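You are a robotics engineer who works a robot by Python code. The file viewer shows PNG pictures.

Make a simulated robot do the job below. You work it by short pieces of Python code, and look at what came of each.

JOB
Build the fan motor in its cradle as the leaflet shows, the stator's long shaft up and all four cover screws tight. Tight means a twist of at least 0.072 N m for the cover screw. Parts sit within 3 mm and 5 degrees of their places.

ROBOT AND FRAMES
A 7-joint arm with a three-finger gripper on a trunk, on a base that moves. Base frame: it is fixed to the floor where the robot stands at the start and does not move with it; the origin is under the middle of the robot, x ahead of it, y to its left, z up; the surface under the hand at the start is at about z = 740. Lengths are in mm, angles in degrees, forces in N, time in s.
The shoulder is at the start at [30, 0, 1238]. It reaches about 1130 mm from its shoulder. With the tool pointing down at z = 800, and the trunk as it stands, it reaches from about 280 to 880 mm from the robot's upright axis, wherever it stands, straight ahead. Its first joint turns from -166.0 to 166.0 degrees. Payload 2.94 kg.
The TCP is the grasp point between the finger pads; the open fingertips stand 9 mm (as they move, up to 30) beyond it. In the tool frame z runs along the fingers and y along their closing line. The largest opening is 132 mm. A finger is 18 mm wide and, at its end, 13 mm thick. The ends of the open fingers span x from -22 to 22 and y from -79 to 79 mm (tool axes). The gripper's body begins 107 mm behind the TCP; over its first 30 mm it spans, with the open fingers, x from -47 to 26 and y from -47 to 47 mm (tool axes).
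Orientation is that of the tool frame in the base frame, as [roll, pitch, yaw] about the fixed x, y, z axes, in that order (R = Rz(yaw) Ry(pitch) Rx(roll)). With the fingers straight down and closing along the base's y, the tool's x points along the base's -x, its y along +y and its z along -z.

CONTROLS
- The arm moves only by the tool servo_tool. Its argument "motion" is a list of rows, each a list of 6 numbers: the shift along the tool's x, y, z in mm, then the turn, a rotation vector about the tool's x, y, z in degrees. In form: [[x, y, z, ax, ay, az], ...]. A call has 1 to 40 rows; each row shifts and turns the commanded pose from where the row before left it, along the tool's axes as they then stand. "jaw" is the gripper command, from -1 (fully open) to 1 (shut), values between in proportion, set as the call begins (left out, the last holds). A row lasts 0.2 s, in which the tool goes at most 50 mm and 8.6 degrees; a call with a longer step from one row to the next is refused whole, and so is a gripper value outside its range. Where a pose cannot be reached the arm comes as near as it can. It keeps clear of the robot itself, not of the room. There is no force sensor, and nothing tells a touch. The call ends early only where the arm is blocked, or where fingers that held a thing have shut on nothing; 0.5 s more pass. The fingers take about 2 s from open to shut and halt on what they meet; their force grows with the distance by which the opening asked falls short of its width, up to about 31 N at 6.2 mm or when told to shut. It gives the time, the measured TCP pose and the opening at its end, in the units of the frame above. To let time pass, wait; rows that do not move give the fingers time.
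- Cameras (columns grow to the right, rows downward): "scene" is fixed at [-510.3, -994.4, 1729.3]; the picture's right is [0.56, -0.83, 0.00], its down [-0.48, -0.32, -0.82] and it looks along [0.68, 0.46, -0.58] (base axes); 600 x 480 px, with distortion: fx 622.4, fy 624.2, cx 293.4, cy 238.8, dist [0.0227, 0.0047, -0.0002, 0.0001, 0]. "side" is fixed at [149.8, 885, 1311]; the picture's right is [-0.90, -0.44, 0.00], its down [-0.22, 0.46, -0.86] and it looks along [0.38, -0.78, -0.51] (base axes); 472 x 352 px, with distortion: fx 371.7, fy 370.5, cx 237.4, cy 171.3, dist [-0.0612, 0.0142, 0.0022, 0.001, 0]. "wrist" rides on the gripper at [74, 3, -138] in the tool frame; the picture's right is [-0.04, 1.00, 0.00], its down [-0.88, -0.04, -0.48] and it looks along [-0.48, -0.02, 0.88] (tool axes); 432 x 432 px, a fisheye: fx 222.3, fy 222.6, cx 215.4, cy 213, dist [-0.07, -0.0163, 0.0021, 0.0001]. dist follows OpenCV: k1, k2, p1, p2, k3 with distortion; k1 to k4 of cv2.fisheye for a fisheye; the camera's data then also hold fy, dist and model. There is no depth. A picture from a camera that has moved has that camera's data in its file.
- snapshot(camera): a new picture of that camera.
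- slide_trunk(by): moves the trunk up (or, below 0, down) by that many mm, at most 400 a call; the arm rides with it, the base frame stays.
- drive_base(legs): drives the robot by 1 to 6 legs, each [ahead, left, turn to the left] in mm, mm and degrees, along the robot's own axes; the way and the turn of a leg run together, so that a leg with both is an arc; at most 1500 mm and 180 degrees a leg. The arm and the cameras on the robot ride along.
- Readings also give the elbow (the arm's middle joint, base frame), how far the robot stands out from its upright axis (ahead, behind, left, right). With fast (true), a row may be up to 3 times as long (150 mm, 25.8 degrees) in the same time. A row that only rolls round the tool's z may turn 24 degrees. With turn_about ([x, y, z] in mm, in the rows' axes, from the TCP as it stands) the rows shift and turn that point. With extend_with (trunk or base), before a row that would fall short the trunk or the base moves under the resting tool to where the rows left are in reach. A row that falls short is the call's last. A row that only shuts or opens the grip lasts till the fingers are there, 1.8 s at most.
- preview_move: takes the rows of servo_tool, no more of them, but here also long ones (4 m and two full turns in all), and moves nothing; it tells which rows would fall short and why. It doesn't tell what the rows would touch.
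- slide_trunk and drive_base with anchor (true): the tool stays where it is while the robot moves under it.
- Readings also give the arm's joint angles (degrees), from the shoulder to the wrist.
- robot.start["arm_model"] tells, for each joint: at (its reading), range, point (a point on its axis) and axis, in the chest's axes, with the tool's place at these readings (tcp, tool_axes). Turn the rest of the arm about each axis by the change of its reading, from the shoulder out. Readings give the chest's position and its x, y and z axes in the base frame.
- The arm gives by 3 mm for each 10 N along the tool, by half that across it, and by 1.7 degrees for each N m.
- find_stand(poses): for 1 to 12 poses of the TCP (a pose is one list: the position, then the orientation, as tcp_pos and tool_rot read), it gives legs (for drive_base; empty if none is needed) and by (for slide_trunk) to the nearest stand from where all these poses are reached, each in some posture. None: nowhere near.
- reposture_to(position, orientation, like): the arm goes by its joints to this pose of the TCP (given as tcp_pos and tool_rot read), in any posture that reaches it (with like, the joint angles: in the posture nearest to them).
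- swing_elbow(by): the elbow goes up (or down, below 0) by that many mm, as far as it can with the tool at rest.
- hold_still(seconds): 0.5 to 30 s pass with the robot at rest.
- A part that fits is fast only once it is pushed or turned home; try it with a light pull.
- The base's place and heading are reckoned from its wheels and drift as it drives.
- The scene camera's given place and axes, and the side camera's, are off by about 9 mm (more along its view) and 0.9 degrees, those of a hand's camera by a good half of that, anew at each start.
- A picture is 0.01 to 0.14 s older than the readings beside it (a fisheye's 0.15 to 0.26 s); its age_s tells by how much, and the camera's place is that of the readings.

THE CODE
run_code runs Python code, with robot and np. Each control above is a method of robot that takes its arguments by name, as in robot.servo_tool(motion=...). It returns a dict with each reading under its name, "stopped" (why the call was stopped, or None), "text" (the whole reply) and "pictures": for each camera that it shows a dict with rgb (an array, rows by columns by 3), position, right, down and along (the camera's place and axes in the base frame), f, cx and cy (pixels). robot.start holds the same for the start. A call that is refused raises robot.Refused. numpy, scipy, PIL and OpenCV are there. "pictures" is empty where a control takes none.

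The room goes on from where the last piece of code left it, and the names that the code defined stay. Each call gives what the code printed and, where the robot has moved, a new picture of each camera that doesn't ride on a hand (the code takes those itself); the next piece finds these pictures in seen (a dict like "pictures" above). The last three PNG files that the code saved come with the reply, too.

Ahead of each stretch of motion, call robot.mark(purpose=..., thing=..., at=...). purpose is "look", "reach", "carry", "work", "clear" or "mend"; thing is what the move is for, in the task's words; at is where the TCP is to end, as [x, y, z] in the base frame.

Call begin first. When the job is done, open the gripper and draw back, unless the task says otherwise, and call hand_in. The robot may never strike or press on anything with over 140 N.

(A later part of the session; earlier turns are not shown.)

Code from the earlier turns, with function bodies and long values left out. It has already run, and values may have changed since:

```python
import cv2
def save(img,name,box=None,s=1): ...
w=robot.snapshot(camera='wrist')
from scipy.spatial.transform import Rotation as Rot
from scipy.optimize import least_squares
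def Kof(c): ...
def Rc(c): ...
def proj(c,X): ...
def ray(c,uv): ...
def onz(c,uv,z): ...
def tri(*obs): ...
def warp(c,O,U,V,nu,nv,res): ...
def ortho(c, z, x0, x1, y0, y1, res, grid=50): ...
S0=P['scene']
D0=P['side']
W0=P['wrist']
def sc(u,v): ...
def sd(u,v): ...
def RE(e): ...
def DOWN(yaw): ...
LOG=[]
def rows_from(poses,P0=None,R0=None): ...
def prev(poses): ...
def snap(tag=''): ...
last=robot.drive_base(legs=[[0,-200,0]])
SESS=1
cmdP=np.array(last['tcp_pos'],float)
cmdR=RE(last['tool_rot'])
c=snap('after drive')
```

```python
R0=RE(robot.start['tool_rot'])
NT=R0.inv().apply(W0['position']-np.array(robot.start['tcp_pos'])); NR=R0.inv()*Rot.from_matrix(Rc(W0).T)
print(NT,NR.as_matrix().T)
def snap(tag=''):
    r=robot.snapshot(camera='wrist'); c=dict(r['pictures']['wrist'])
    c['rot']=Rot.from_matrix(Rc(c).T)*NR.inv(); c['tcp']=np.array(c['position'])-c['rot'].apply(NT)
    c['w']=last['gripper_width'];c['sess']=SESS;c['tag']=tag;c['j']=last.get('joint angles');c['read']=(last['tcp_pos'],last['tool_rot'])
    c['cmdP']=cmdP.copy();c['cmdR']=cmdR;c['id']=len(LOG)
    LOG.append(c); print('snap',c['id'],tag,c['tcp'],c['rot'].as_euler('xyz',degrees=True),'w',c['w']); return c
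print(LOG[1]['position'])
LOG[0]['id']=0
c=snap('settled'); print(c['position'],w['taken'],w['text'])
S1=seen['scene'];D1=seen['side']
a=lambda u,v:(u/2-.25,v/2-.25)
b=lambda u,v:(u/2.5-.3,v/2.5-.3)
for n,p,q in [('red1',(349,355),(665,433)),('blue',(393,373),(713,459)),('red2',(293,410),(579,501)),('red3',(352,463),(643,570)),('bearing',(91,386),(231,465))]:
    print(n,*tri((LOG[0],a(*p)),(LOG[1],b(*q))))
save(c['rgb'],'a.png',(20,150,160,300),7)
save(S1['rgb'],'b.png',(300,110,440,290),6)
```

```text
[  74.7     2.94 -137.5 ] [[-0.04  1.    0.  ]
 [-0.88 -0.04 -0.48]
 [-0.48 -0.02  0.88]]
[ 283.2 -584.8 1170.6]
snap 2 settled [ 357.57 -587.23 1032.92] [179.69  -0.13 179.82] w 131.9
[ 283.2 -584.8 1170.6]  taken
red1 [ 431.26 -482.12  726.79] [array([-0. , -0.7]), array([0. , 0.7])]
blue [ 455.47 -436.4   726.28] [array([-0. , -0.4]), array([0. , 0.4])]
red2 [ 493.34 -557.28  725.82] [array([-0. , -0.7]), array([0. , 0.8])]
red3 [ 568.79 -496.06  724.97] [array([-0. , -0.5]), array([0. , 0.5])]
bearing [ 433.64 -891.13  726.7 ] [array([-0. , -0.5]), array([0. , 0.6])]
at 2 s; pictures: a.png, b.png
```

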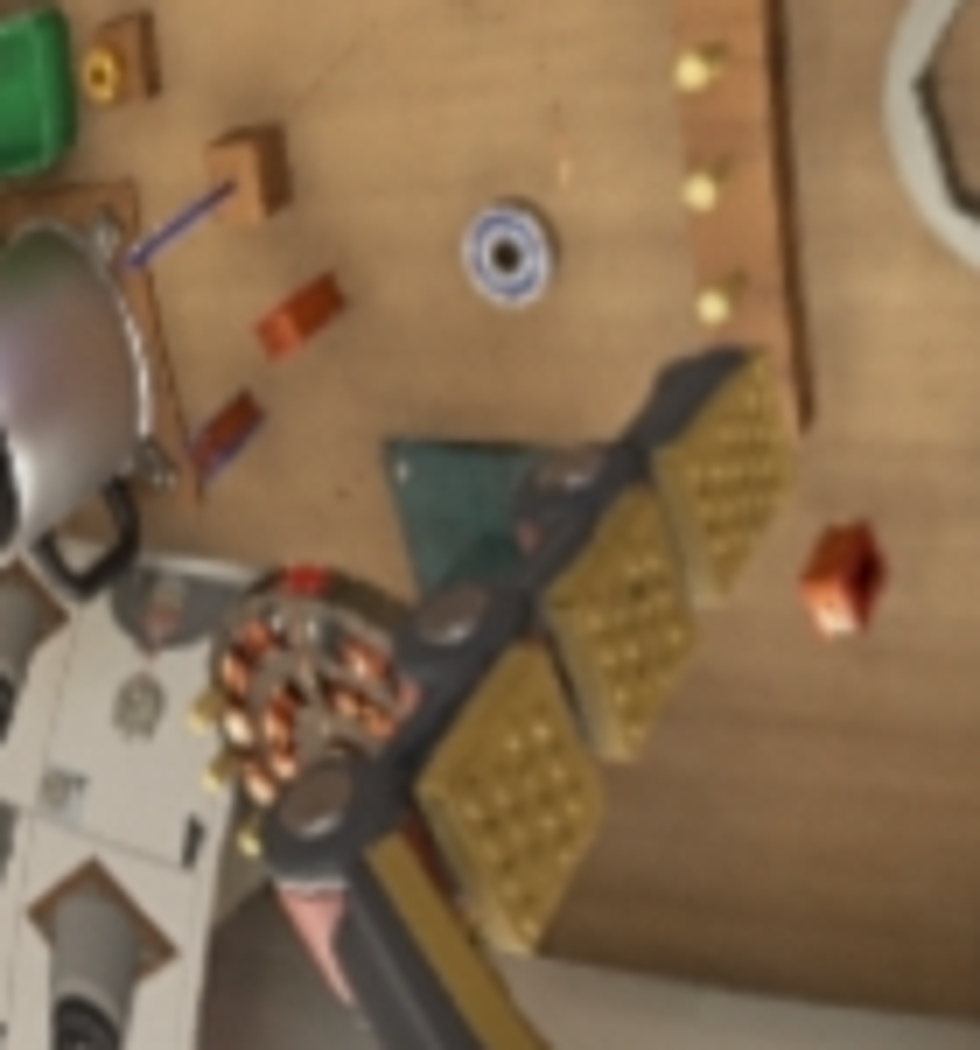

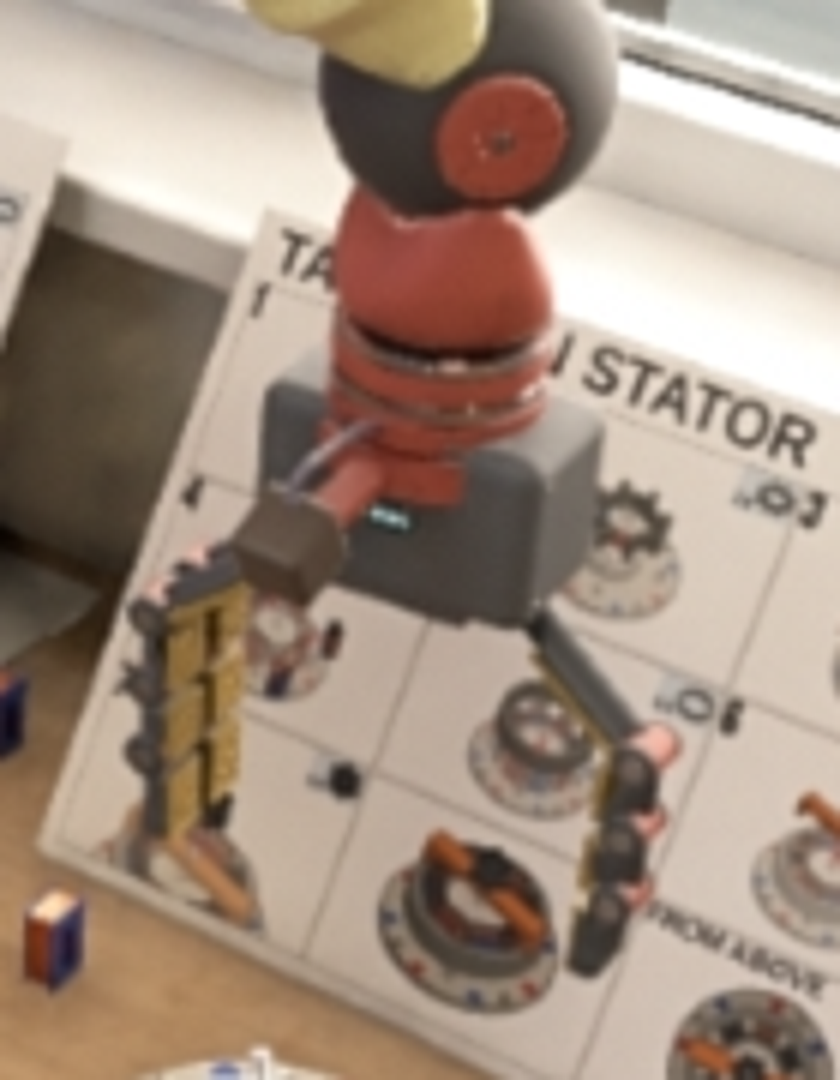

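```python
from scipy.spatial.transform import Slerp
def plan(wps,v=40,wv=7.5,blend=60,roll=None,ease=True):
    # wps: list of (pos,Rot); returns list of poses, one per row, with rounded corners
    pts=[(cmdP.copy(),cmdR)]+[(np.array(p,float),R) for p,R in wps]
    n=len(pts); Pp=np.array([p for p,_ in pts]); sl=Slerp(np.arange(n),Rot.concatenate([R for _,R in pts]))
    L=np.linalg.norm(np.diff(Pp,axis=0),axis=1)+1e-9
    ts=np.linspace(0,n-1,400*(n-1)+1)
    X=np.stack([np.interp(ts,np.arange(n),Pp[:,k]) for k in range(3)],1)
    bl=blend if hasattr(blend,'__len__') else [blend]*(n-2)
    for i in range(1,n-1):
        a=min(bl[i-1]/L[i-1],.5);b=min(bl[i-1]/L[i],.5)
        if bl[i-1]<=0: continue
        m=(ts>=i-a)&(ts<=i+b); u=((ts[m]-(i-a))/(a+b))[:,None]
        A=Pp[i]+(Pp[i-1]-Pp[i])*a;B=Pp[i]+(Pp[i+1]-Pp[i])*b
        X[m]=(1-u)**2*A+2*u*(1-u)*Pp[i]+u*u*B
    Rs=sl(ts); da=np.linalg.norm((Rs[:-1].inv()*Rs[1:]).as_rotvec(degrees=True),axis=1)
    vv=np.array(v if hasattr(v,'__len__') else [v]*(n-1),float)[np.minimum(ts[:-1].astype(int),n-2)]
    cost=np.r_[0,np.cumsum(np.maximum(np.linalg.norm(np.diff(X,axis=0),axis=1)/vv,da/wv)+1e-9)]
    T=cost[-1]
    if ease and T>2:
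        N=int(np.ceil(T+1.0)); wts=np.ones(N); wts[0]=wts[-1]=.5
    else:
        N=max(1,int(np.ceil(T))); wts=np.ones(N)
    s=np.cumsum(wts)/wts.sum()*T; tt=np.clip(np.interp(s,cost,ts),0,n-1)
    return [(np.array([np.interp(t,ts,X[:,k]) for k in range(3)]),sl(t)) for t in tt]
def JW(w): return float(np.clip(1-2*w/132,-1,1))
HIST=[]
def run(poses,jaw=None,quiet=False,**kw):
    global last,cmdP,cmdR
    rows=rows_from(poses)
    if jaw is not None: kw['jaw']=jaw
    last=robot.servo_tool(motion=rows,**kw)
    cmdP,cmdR=np.array(poses[-1][0],float),poses[-1][1]
    e=np.array(last['tcp_pos'])-cmdP; er=(RE(last['tool_rot'])*cmdR.inv()).as_rotvec(degrees=True)
    HIST.append((cmdP.copy(),cmdR,{k:v for k,v in last.items() if k!='pictures'}))
    if not quiet or last['stopped']: print('t',last['t'],'n',len(rows),'tcp',last['tcp_pos'],last['tool_rot'],'err',e,er,'w',last['gripper_width'],'j',last['joint angles'],'STOP' if last['stopped'] else '',last['stopped'] or '')
    return last
def go(wps,jaw=None,quiet=False,**kw): return run(plan(wps,**kw),jaw,quiet)
robot.mark(purpose='reach',thing='blue bearing',at=[395,-835,960])
r=go([([395,-835,960],DOWN(160))],jaw=JW(66))
print(r['text'],r['pictures'].keys())
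c=snap('above blue'); save(c['rgb'],'a.png',None,2.5)
```

```text
t 4.4 n 8 tcp [392.5, -835.0, 961.8] [179.7, -0.1, 160.3] err [-2.5  0.   1.8] [ 0.32 -0.01  0.3 ] w 66.0 j [60.4, 44.9, 19.7, 63.3, 0.2, 52.0, -41.0]  
t: 4.4
tcp_pos: [392.5, -835.0, 961.8]
tool_rot: [179.7, -0.1, 160.3]
gripper_width: 66.0
joint angles: [60.4, 44.9, 19.7, 63.3, 0.2, 52.0, -41.0]
elbow: [214.7, -522.0, 1454.7]
joints allow a turn about the tool's z of: [210.0, -130.0]
trunk travel left (down, up): [-302.0, 238.0]
robot x, y, heading: [3.5, -195.3, -0.1]
stands out: [455.0, 270.0, 270.0, 704.0]
chest position: [4.7, -200.4, 1236.8]
chest axes: [[1.0, -0.0018, -0.0034], [0.0018, 1.0, 0.0042], [0.0034, -0.0042, 1.0]] dict_keys([])
snap 3 above blue [ 392.77 -834.08  960.43] [179.78   0.03 160.29] w 66.0
at 4 s; pictures: scene, side, a.png
```

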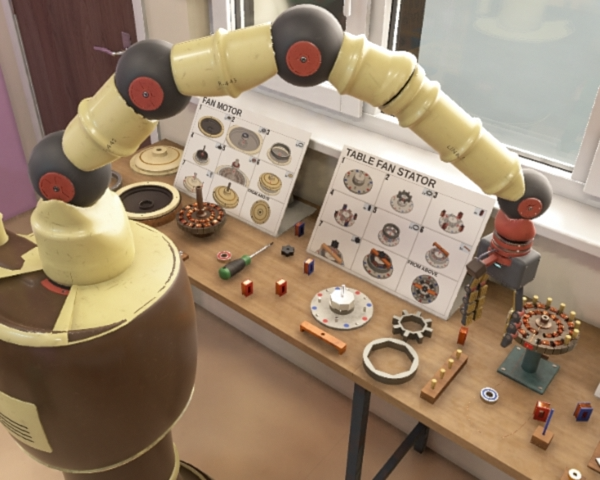

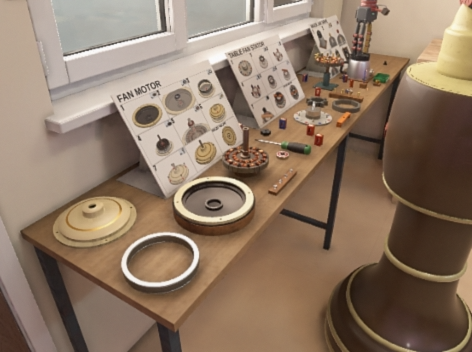

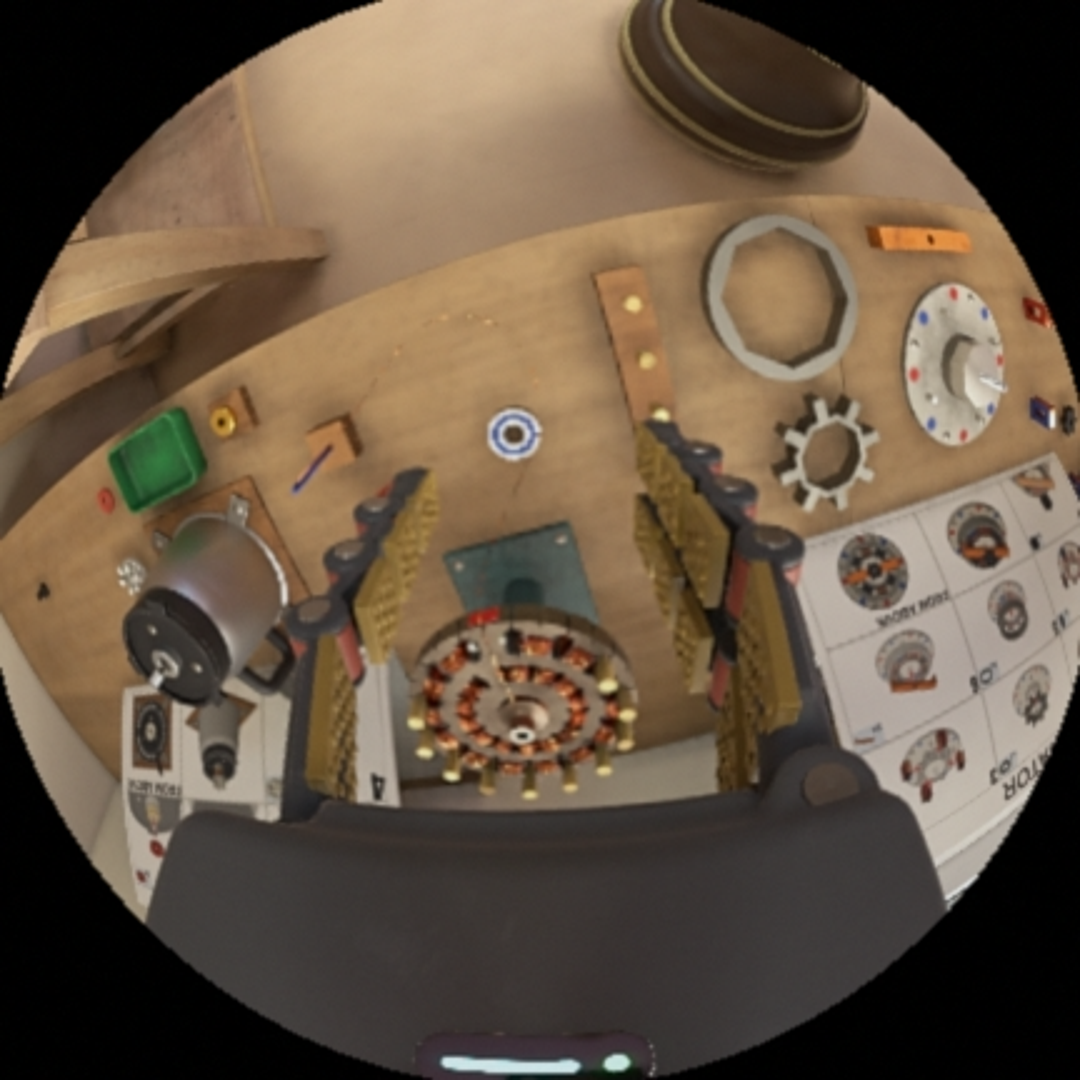

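```python
c=snap('above blue settled'); S2=seen['scene'];D2=seen['side']
e=lambda u,v:(20+(u+.5)/7-.5,150+(v+.5)/7-.5)
for n,p,q in [('red1',b(665,433),b(953,293)),('red2',b(579,501),b(914,375)),('red3',b(643,570),b(963,435)),('bearing',e(506,256),b(514,433)),('redmark',e(303,580),b(484,617)),('plate corner',e(386,439),b(444,553)),('peg1',b(299,399),b(632,303)),('hole',b(639,375),b(930,239)),('yellow',e(100,76),b(223,421))]:
    print(n,*tri((LOG[2],p),(LOG[3],q)))
save(c['rgb'],'a.png',(110,140,330,330),5)
save(S2['rgb'],'b.png',(440,220,600,420),6)
```

```text
snap 4 above blue settled [ 392.77 -834.08  960.43] [179.78   0.03 160.29] w 66.0
red1 [ 418.85 -489.34  756.93] [array([-0. , -0.4]), array([0.2, 0.4])]
red2 [ 474.89 -559.48  759.72] [array([-0. , -0.3]), array([0.1, 0.3])]
red3 [ 543.83 -503.1   758.88] [array([-0. , -0.7]), array([0.2, 0.7])]
bearing [ 416.84 -860.19  772.48] [array([-0.1, -0.4]), array([0.2, 0.5])]
redmark [ 464.9  -892.17  883.76] [array([-0. , -0.7]), array([0.3, 1.1])]
plate corner [ 479.33 -940.3   768.72] [array([-0. , -0.5]), array([0.3, 0.6])]
peg1 [ 363.14 -767.25  793.51] [array([-0. , -0.1]), array([0.1, 0.1])]
hole [ 369.15 -513.15  769.17] [array([-0. , -0.1]), array([0.1, 0.1])]
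yellow [  320.01 -1027.41   794.72] [array([0.1, 0.3]), array([-0.3, -0.3])]
at 4 s; pictures: a.png, b.png
```

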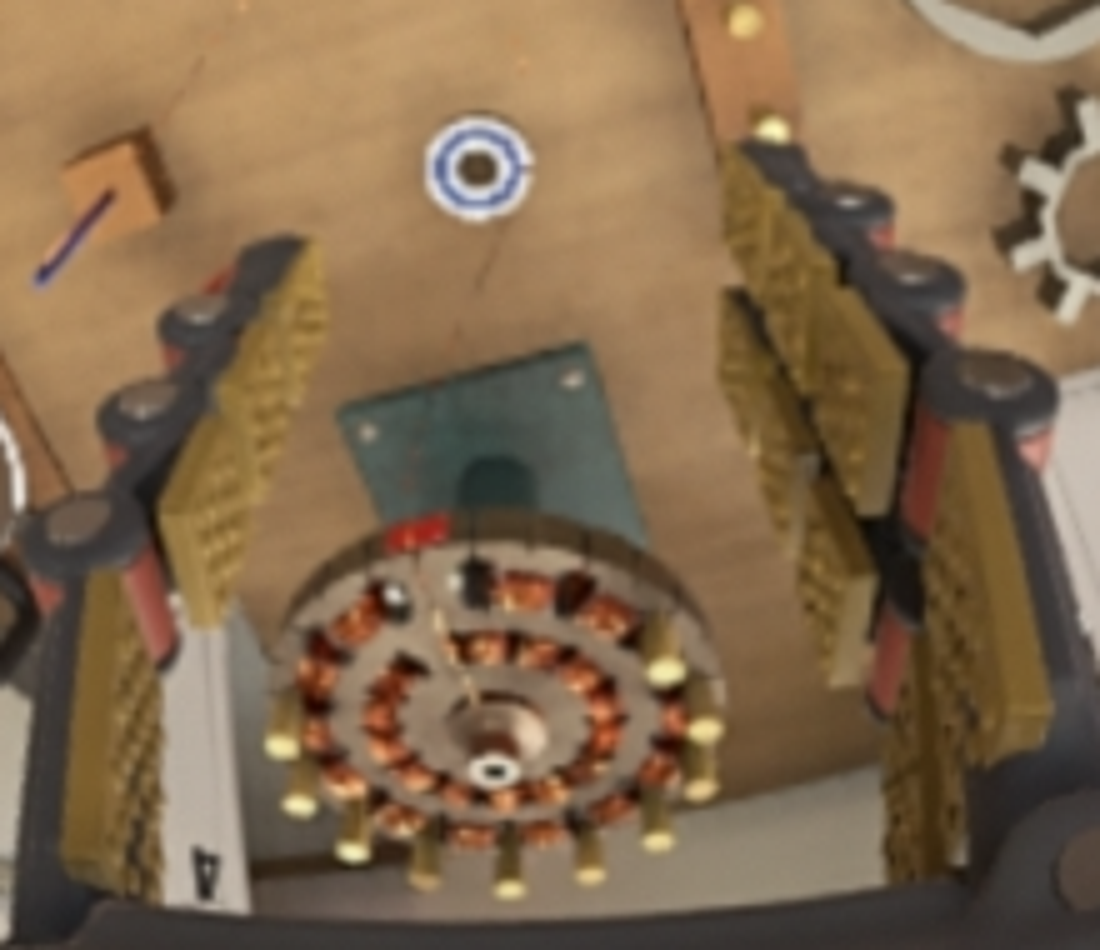

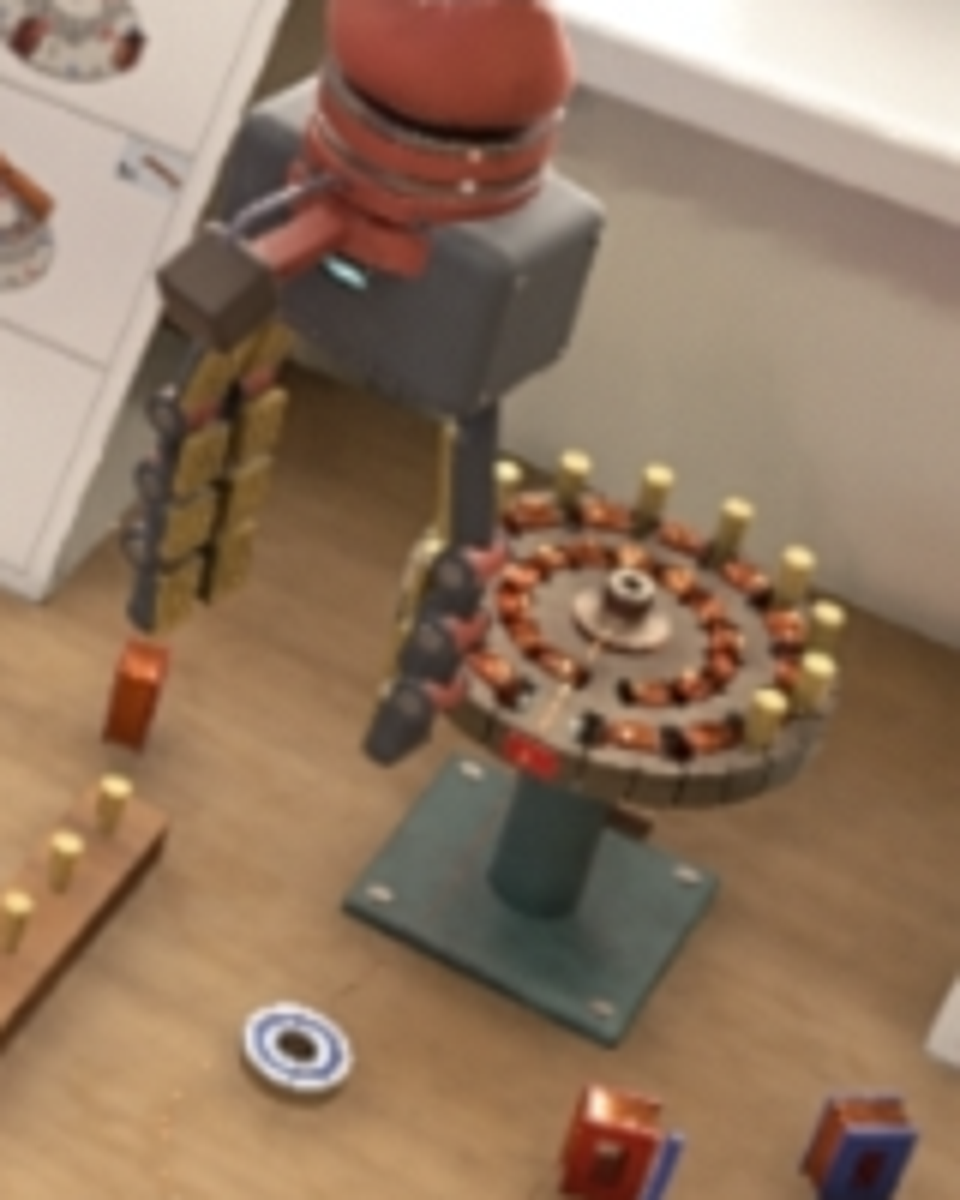

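```python
def gray(c): return cv2.cvtColor(np.asarray(c['rgb']).astype(np.uint8),cv2.COLOR_RGB2GRAY)
def flow(c1,c2,box=(60,80,400,180)):
    g1,g2=gray(c1),gray(c2); m=np.zeros_like(g1); m[box[1]:box[3],box[0]:box[2]]=255
    p=cv2.goodFeaturesToTrack(g1,60,0.05,6,mask=m); q,s,_=cv2.calcOpticalFlowPyrLK(g1,g2,p,None,winSize=(13,13))
    return np.median((q-p).reshape(-1,2),0)
print(flow(LOG[1],LOG[2]),flow(LOG[3],LOG[4]))
last=robot.hold_still(seconds=1.0); print(last['text'])
c=snap('held'); print(flow(LOG[4],c),c['age_s'])
```

```text
[-0.03  0.  ] [-0.02  0.  ]
t: 5.4
tcp_pos: [392.6, -834.9, 961.5]
tool_rot: [179.7, -0.2, 160.3]
gripper_width: 66.0
joint angles: [60.4, 44.9, 19.7, 63.3, 0.2, 51.9, -41.0]
elbow: [214.7, -522.0, 1454.7]
trunk travel left (down, up): [-302.0, 238.0]
robot x, y, heading: [3.5, -195.3, -0.1]
stands out: [455.0, 270.0, 270.0, 704.0]
chest position: [4.8, -200.6, 1236.8]
chest axes: [[1.0, -0.0018, -0.0035], [0.0018, 1.0, 0.0043], [0.0035, -0.0044, 1.0]]
snap 5 held [ 392.86 -833.93  960.11] [179.76   0.01 160.29] w 66.0
[-0.42 -0.11] 0.23
at 5 s; pictures: scene, side
```

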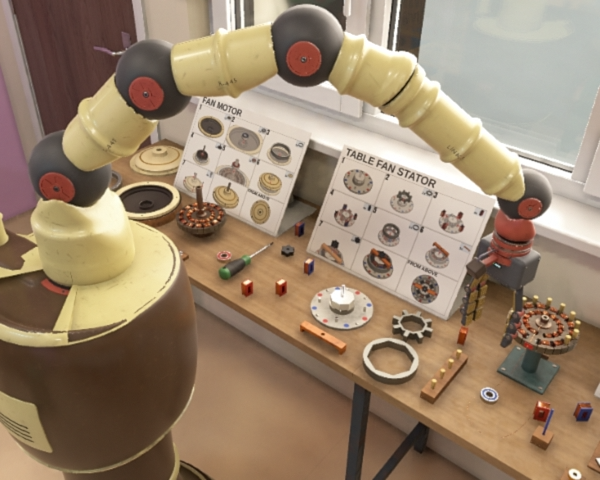

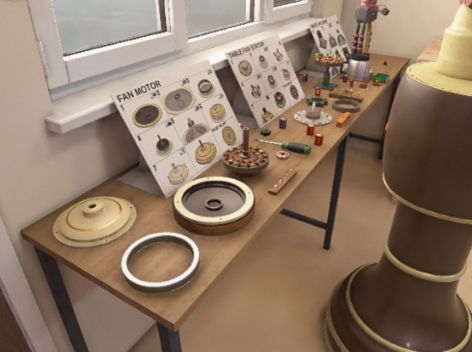

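```python
NT=np.array([74,3,-138.])
for c in LOG:
    c['rot']=Rot.from_matrix(Rc(c).T)*NR.inv(); c['tcp']=np.array(c['position'])-c['rot'].apply(NT)
def Z(box,s): return lambda u,v:(box[0]+(u+.5)/s-.5,box[1]+(v+.5)/s-.5)
f0=Z((40,170),6); f5=Z((110,140),5)
for n,p,q in [('red1',a(349,355),b(953,293)),('red2',a(293,410),b(914,375)),('red3',a(352,463),b(963,435)),('bearing',f0(34,142),f5(478,169)),('plate screw',f0(89,311),f5(572,379)),('plate corner',f0(94,281),f5(586,342)),('hole',a(318,311),b(930,239))]:
    print(n,*tri((LOG[0],p),(LOG[5],np.array(q)+[-.42,-.11])))
s2=Z((440,220),6)
for n,p,q in [('bearing',s2(297,1044),f5(478,169)),('plate screw',s2(379,892),f5(572,379)),('redmark',s2(532,757),f5(418,534)),('hub',s2(630,585),f5(494,771)),('peg',s2(767,702),f5(283,745))]:
    print(n,*tri((S2,p),(LOG[4],q)))
```

```text
red1 [ 423.92 -478.43  744.34] [array([-0.1, -1.4]), array([0.5, 1.3])]
red2 [ 482.82 -549.63  745.59] [array([-0.1, -1.2]), array([0.5, 1.3])]
red3 [ 554.06 -491.06  744.52] [array([-0. , -1.3]), array([0.5, 1.3])]
bearing [ 425.5  -864.58  750.52] [array([-0.1, -1. ]), array([0.7, 1.6])]
plate screw [ 514.86 -865.42  746.82] [array([-0.1, -1.7]), array([1. , 2.5])]
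plate corner [ 501.49 -855.5   745.23] [array([-0.1, -1.1]), array([0.6, 1.6])]
hole [ 372.52 -502.46  756.3 ] [array([-0.1, -1. ]), array([0.4, 1. ])]
bearing [ 417.43 -855.09  753.36] [array([ 5. , -0.3]), array([ 3.8, -4.5])]
plate screw [ 497.42 -854.91  757.66] [array([ 4.7, -1.2]), array([ 3. , -4.7])]
redmark [ 462.18 -890.05  874.09] [array([ 3.3, -2.2]), array([ 1.6, -5.7])]
hub [ 515.76 -894.28  909.9 ] [array([ 1.5, -2.3]), array([-0.3, -4.1])]
peg [ 493.89 -944.59  903.55] [array([ 1.9, -2.6]), array([-0.1, -4.5])]
at 5 s; pictures: none, as the robot has not moved
```

```python
CAL=np.zeros(6)  # correction of the wrist camera in the tool frame: shift (mm), rotvec (deg)
def toolcam(c,cal=None):
    cal=CAL if cal is None else cal
    M=(Rot.from_rotvec(cal[3:],degrees=True)*NR).as_matrix().T
    d=dict(c); d['position']=NT+cal[:3]; d['right'],d['down'],d['along']=M; return d
def wcam(c,cal=None):
    d=toolcam(c,cal); R=c['rot']
    d['position']=c['tcp']+R.apply(d['position'])
    for k in('right','down','along'): d[k]=R.apply(d[k])
    return d
def onax(c,uv,ax,val):
    r=ray(c,uv);p=np.array(c['position']);return p+r*(val-p[ax])/r[ax]
T=toolcam(LOG[0]); f0b=Z((280,160),6)
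for n,uv,x,y in [('thumb',f0(537,178),9,-66),('thumb far',f0(562,285),-9,-66),('f1',f0b(138,100),22,66),('f1 far',f0b(117,220),4,66),('f2',f0b(110,280),-4,66),('f2 far',f0b(95,385),-22,66),('thumb66',f5(317,236),9,-33),('f1 66',f5(728,145),22,33),('f2 66',f5(722,288),-4,33)]:
    print(n,onax(T,uv,0,x),onax(T,uv,1,y))
save(LOG[5]['rgb'],'a.png',(110,160,330,300),6)
save(LOG[0]['rgb'],'b.png',(40,165,400,335),4)
```

```text
thumb [  9.   -67.47   9.99] [ 10.36 -66.     6.9 ]
thumb far [ -9.   -69.1   13.68] [ -5.43 -66.     7.16]
f1 [22.   66.27 11.3 ] [22.22 66.   10.67]
f1 far [ 4.   66.43 14.44] [ 4.48 66.   13.39]
f2 [-4.   65.81 12.68] [-4.24 66.   13.14]
f2 far [-22.    66.95  15.24] [-20.57  66.    12.96]
thumb66 [  9.   -35.03  30.38] [ 12.48 -33.    21.38]
f1 66 [22.   32.3  30.09] [20.75 33.   34.12]
f2 66 [-4.   32.25 32.01] [-6.   33.   36.37]
at 5 s; pictures: a.png, b.png
```

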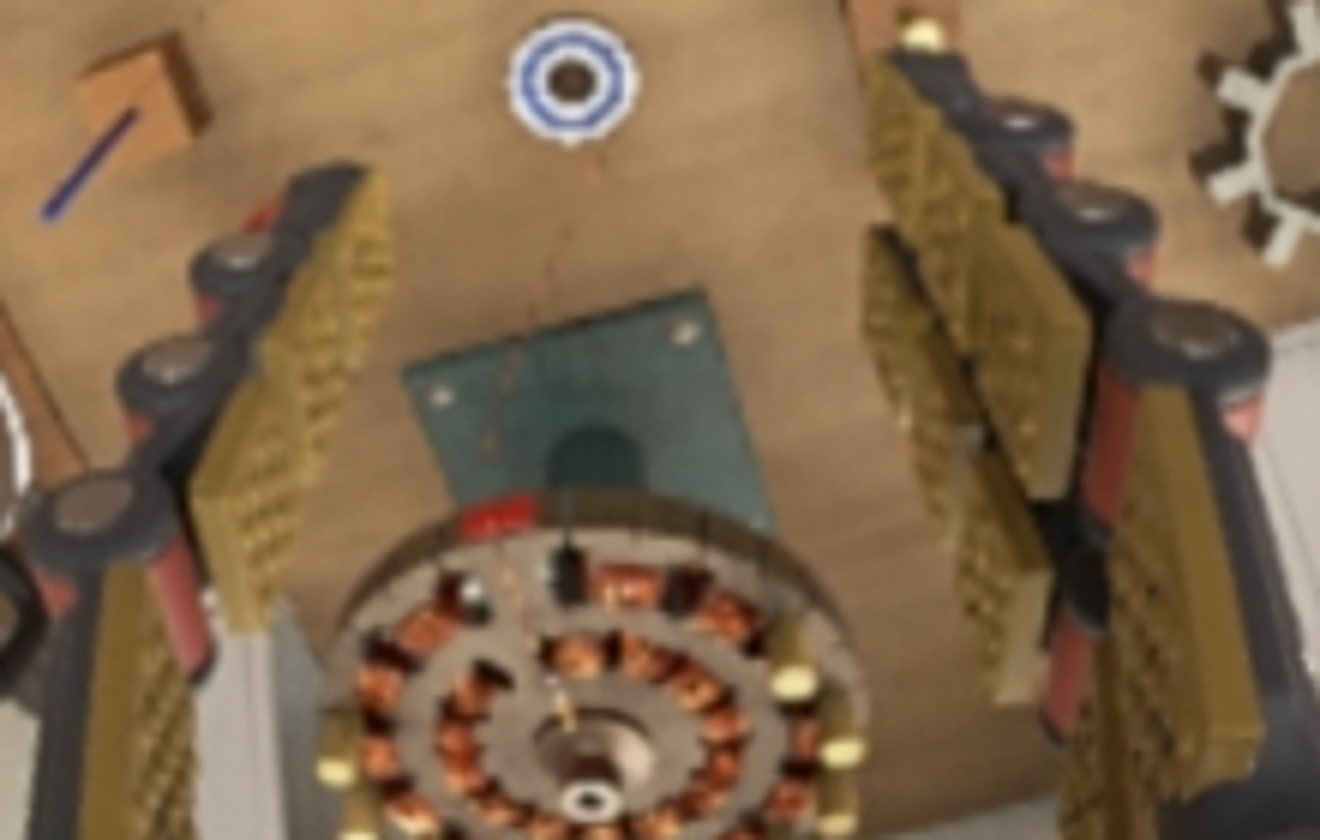

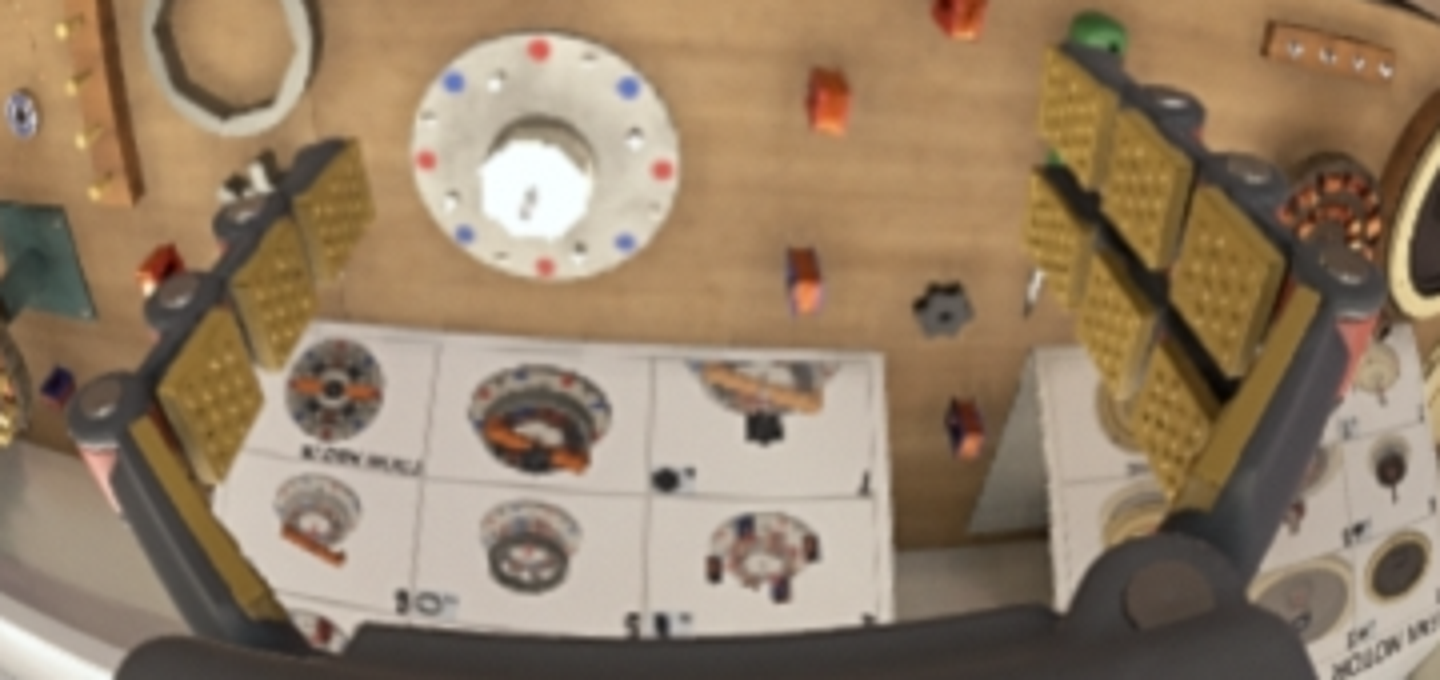

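```python
def RY(d): return Rot.from_euler('y',d,degrees=True)
def look(tag='',t=0.6):
    global last
    last=robot.hold_still(seconds=t); return snap(tag)
Rb=DOWN(160)*RY(-8)
B=np.array([424,-863,751.])
p=B-Rb.apply([0,0,85])
robot.mark(purpose='reach',thing='blue bearing',at=list(p))
go([(p,Rb)],jaw=JW(52),v=35)
c=look('near blue'); save(c['rgb'],'a.png',None,2.5); save(c['rgb'],'b.png',(130,130,310,330),6)
```

```text
t 6.9 n 5 tcp [411.4, -855.9, 836.7] [-179.8, 7.7, 159.7] err [-1.48  3.05  1.53] [-0.08  0.35 -0.33] w 52.0 j [61.8, 54.7, 22.8, 58.2, 8.2, 38.4, -47.8]  
snap 6 near blue [ 412.45 -855.62  837.87] [-179.87    7.77  159.77] w 52.0
at 7 s; pictures: scene, side, a.png, b.png
```

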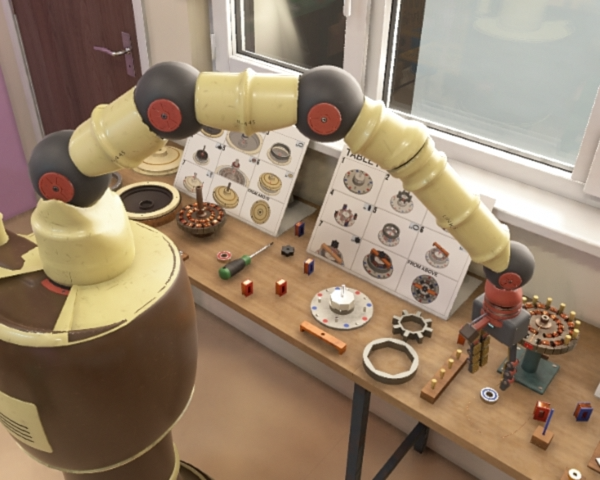

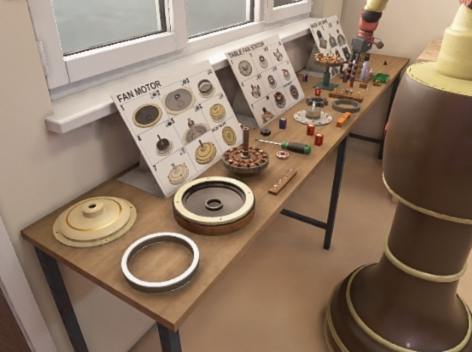

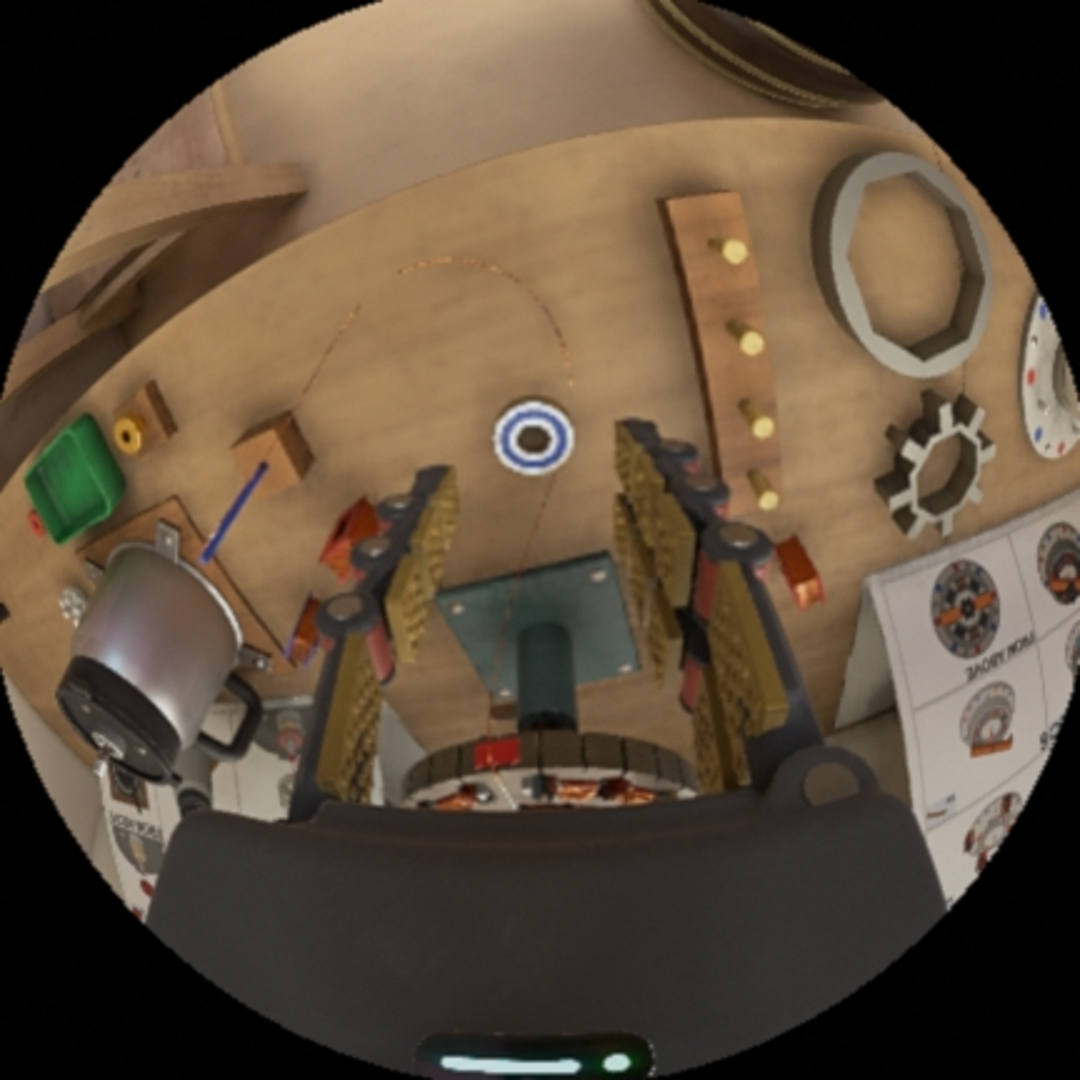

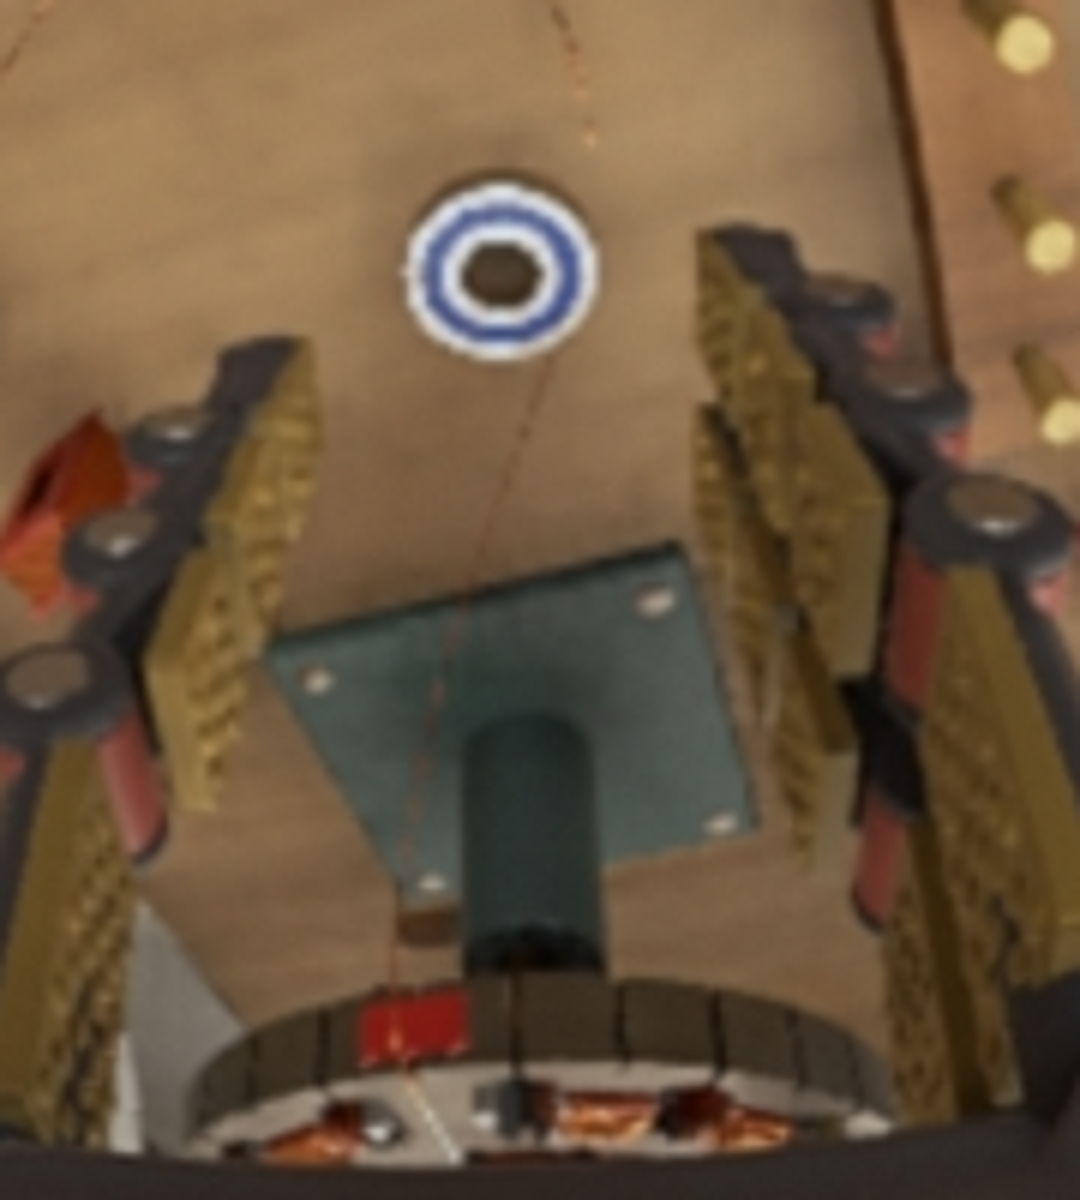

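```python
from scipy.ndimage import map_coordinates,gaussian_filter
def patch(c,X,half,res,U=(0,-1,0),V=(-1,0,0),col=False):
    n=int(round(half/res)); g=np.arange(-n,n+1)*res; uu,vv=np.meshgrid(g,g)
    m=proj(c,np.array(X)+uu[...,None]*np.array(U)+vv[...,None]*np.array(V)).astype(np.float32)
    im=cv2.remap(np.asarray(c['rgb']).astype(np.float32),m[...,0],m[...,1],cv2.INTER_CUBIC)
    return im if col else im.mean(2)
def circ(C,r,ang,n=(0,0,1)):
    n=np.array(n,float);n/=np.linalg.norm(n);u=np.array([1.,0,0])-n*n[0];u/=np.linalg.norm(u);v=np.cross(n,u)
    a=np.radians(ang); return np.array(C)+np.asarray(r)[...,None]*(np.cos(a)[...,None]*u+np.sin(a)[...,None]*v)
def edges(c,C,r,sign,win=2.5,angs=None,ch=None,n=(0,0,1),thr=0):
    # sign +1: brighter outward
    angs=np.arange(0,360,5.) if angs is None else np.asarray(angs,float)
    rr=r+np.linspace(-win,win,61); im=np.asarray(c['rgb']).astype(float); im=im.mean(2) if ch is None else im@np.array(ch,float)
    X=circ(C,rr[None,:]+0*angs[:,None],angs[:,None]+0*rr[None,:],n); m=proj(c,X)
    v=map_coordinates(im,[m[...,1],m[...,0]],order=3); g=np.gradient(gaussian_filter(v,(0,2)),axis=1)*sign/np.linalg.norm(np.gradient(m,axis=1),axis=2)
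    k=g.argmax(1); ok=(k>2)&(k<58)&(g.max(1)>thr); i=np.arange(len(angs))
    return m[i,k][ok]
def fitc(c,uv,z,r=None):
    X=onz(c,uv,z)[:,:2]
    f=lambda p:np.linalg.norm(X-p[:2],axis=1)-(p[2] if r is None else r)
    s=least_squares(f,np.r_[X.mean(0),np.linalg.norm(X-X.mean(0),axis=1).mean()],loss='soft_l1',f_scale=.3)
    return s.x,np.median(np.abs(s.fun))
f6=Z((130,130),6)
prs=[('bearing',f5(478,169),f6(502,272)),('ps1',f5(572,379),f6(656,601)),('ps2',f5(368,431),f6(317,680)),('peg1',b(632,303),b(735,251)),('peg2',b(647,360),b(752,343)),('peg3',b(661,415),b(764,427)),('yellow',b(223,421),b(128,436)),('leaf',b(874,569),b(966,608)),('red',f5(418,534),f6(414,1027)),('red2',b(914,375),b(1031,376))]
for n,p,q in prs: print(n,*tri((LOG[5],np.array(p)+[-.42,-.11]),(LOG[6],q)))
for i,uv in ((5,f5(478,169)),(6,f6(502,272))):
    c=LOG[i]; C=onz(c,uv,751)
    E=edges(c,C,17.5,-1,ch=(0,0,1)); print(i,fitc(c,E,751)); E=edges(c,C,7.5,1); print(i,fitc(c,E,751))
save(np.clip(patch(LOG[6],C,60,.12,col=True),0,255),'a.png')
```

```text
bearing [ 419.85 -862.15  760.36] [array([ 0.5, -0.1]), array([-0.8,  0.2])]
ps1 [ 506.86 -863.65  751.62] [array([ 0.4, -0.1]), array([-0.5,  0.2])]
ps2 [ 499.14 -940.79  752.04] [array([0.5, 0. ]), array([-0.7, -0. ])]
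peg1 [ 363.82 -768.06  792.8 ] [array([-0.1,  0.8]), array([ 0.2, -1.4])]
peg2 [ 397.39 -771.47  792.45] [array([-0.3,  0.5]), array([ 0.4, -0.9])]
peg3 [ 431.63 -774.09  790.84] [array([-0.3,  0.3]), array([ 0.4, -0.5])]
yellow [  321.71 -1051.68   761.39] [array([0.4, 0.8]), array([-0.6, -1. ])]
leaf [ 614.09 -635.6   781.64] [array([-0.5,  0.6]), array([ 0.6, -0.7])]
red [ 475.24 -898.79  864.84] [array([ 0.6, -0. ]), array([-0.9,  0. ])]
red2 [ 479.77 -552.17  747.43] [array([-0.1,  0.4]), array([ 0.1, -0.4])]
5 (array([ 422.35, -864.47,   17.35]), np.float64(0.2529751658355721))
5 (array([ 422.1 , -864.47,    6.53]), np.float64(0.19103455170153572))
6 (array([ 424.68, -863.71,   17.23]), np.float64(0.16117308432549216))
6 (array([ 424.71, -863.68,    6.96]), np.float64(0.1977857949723174))
at 7 s; pictures: a.png
```

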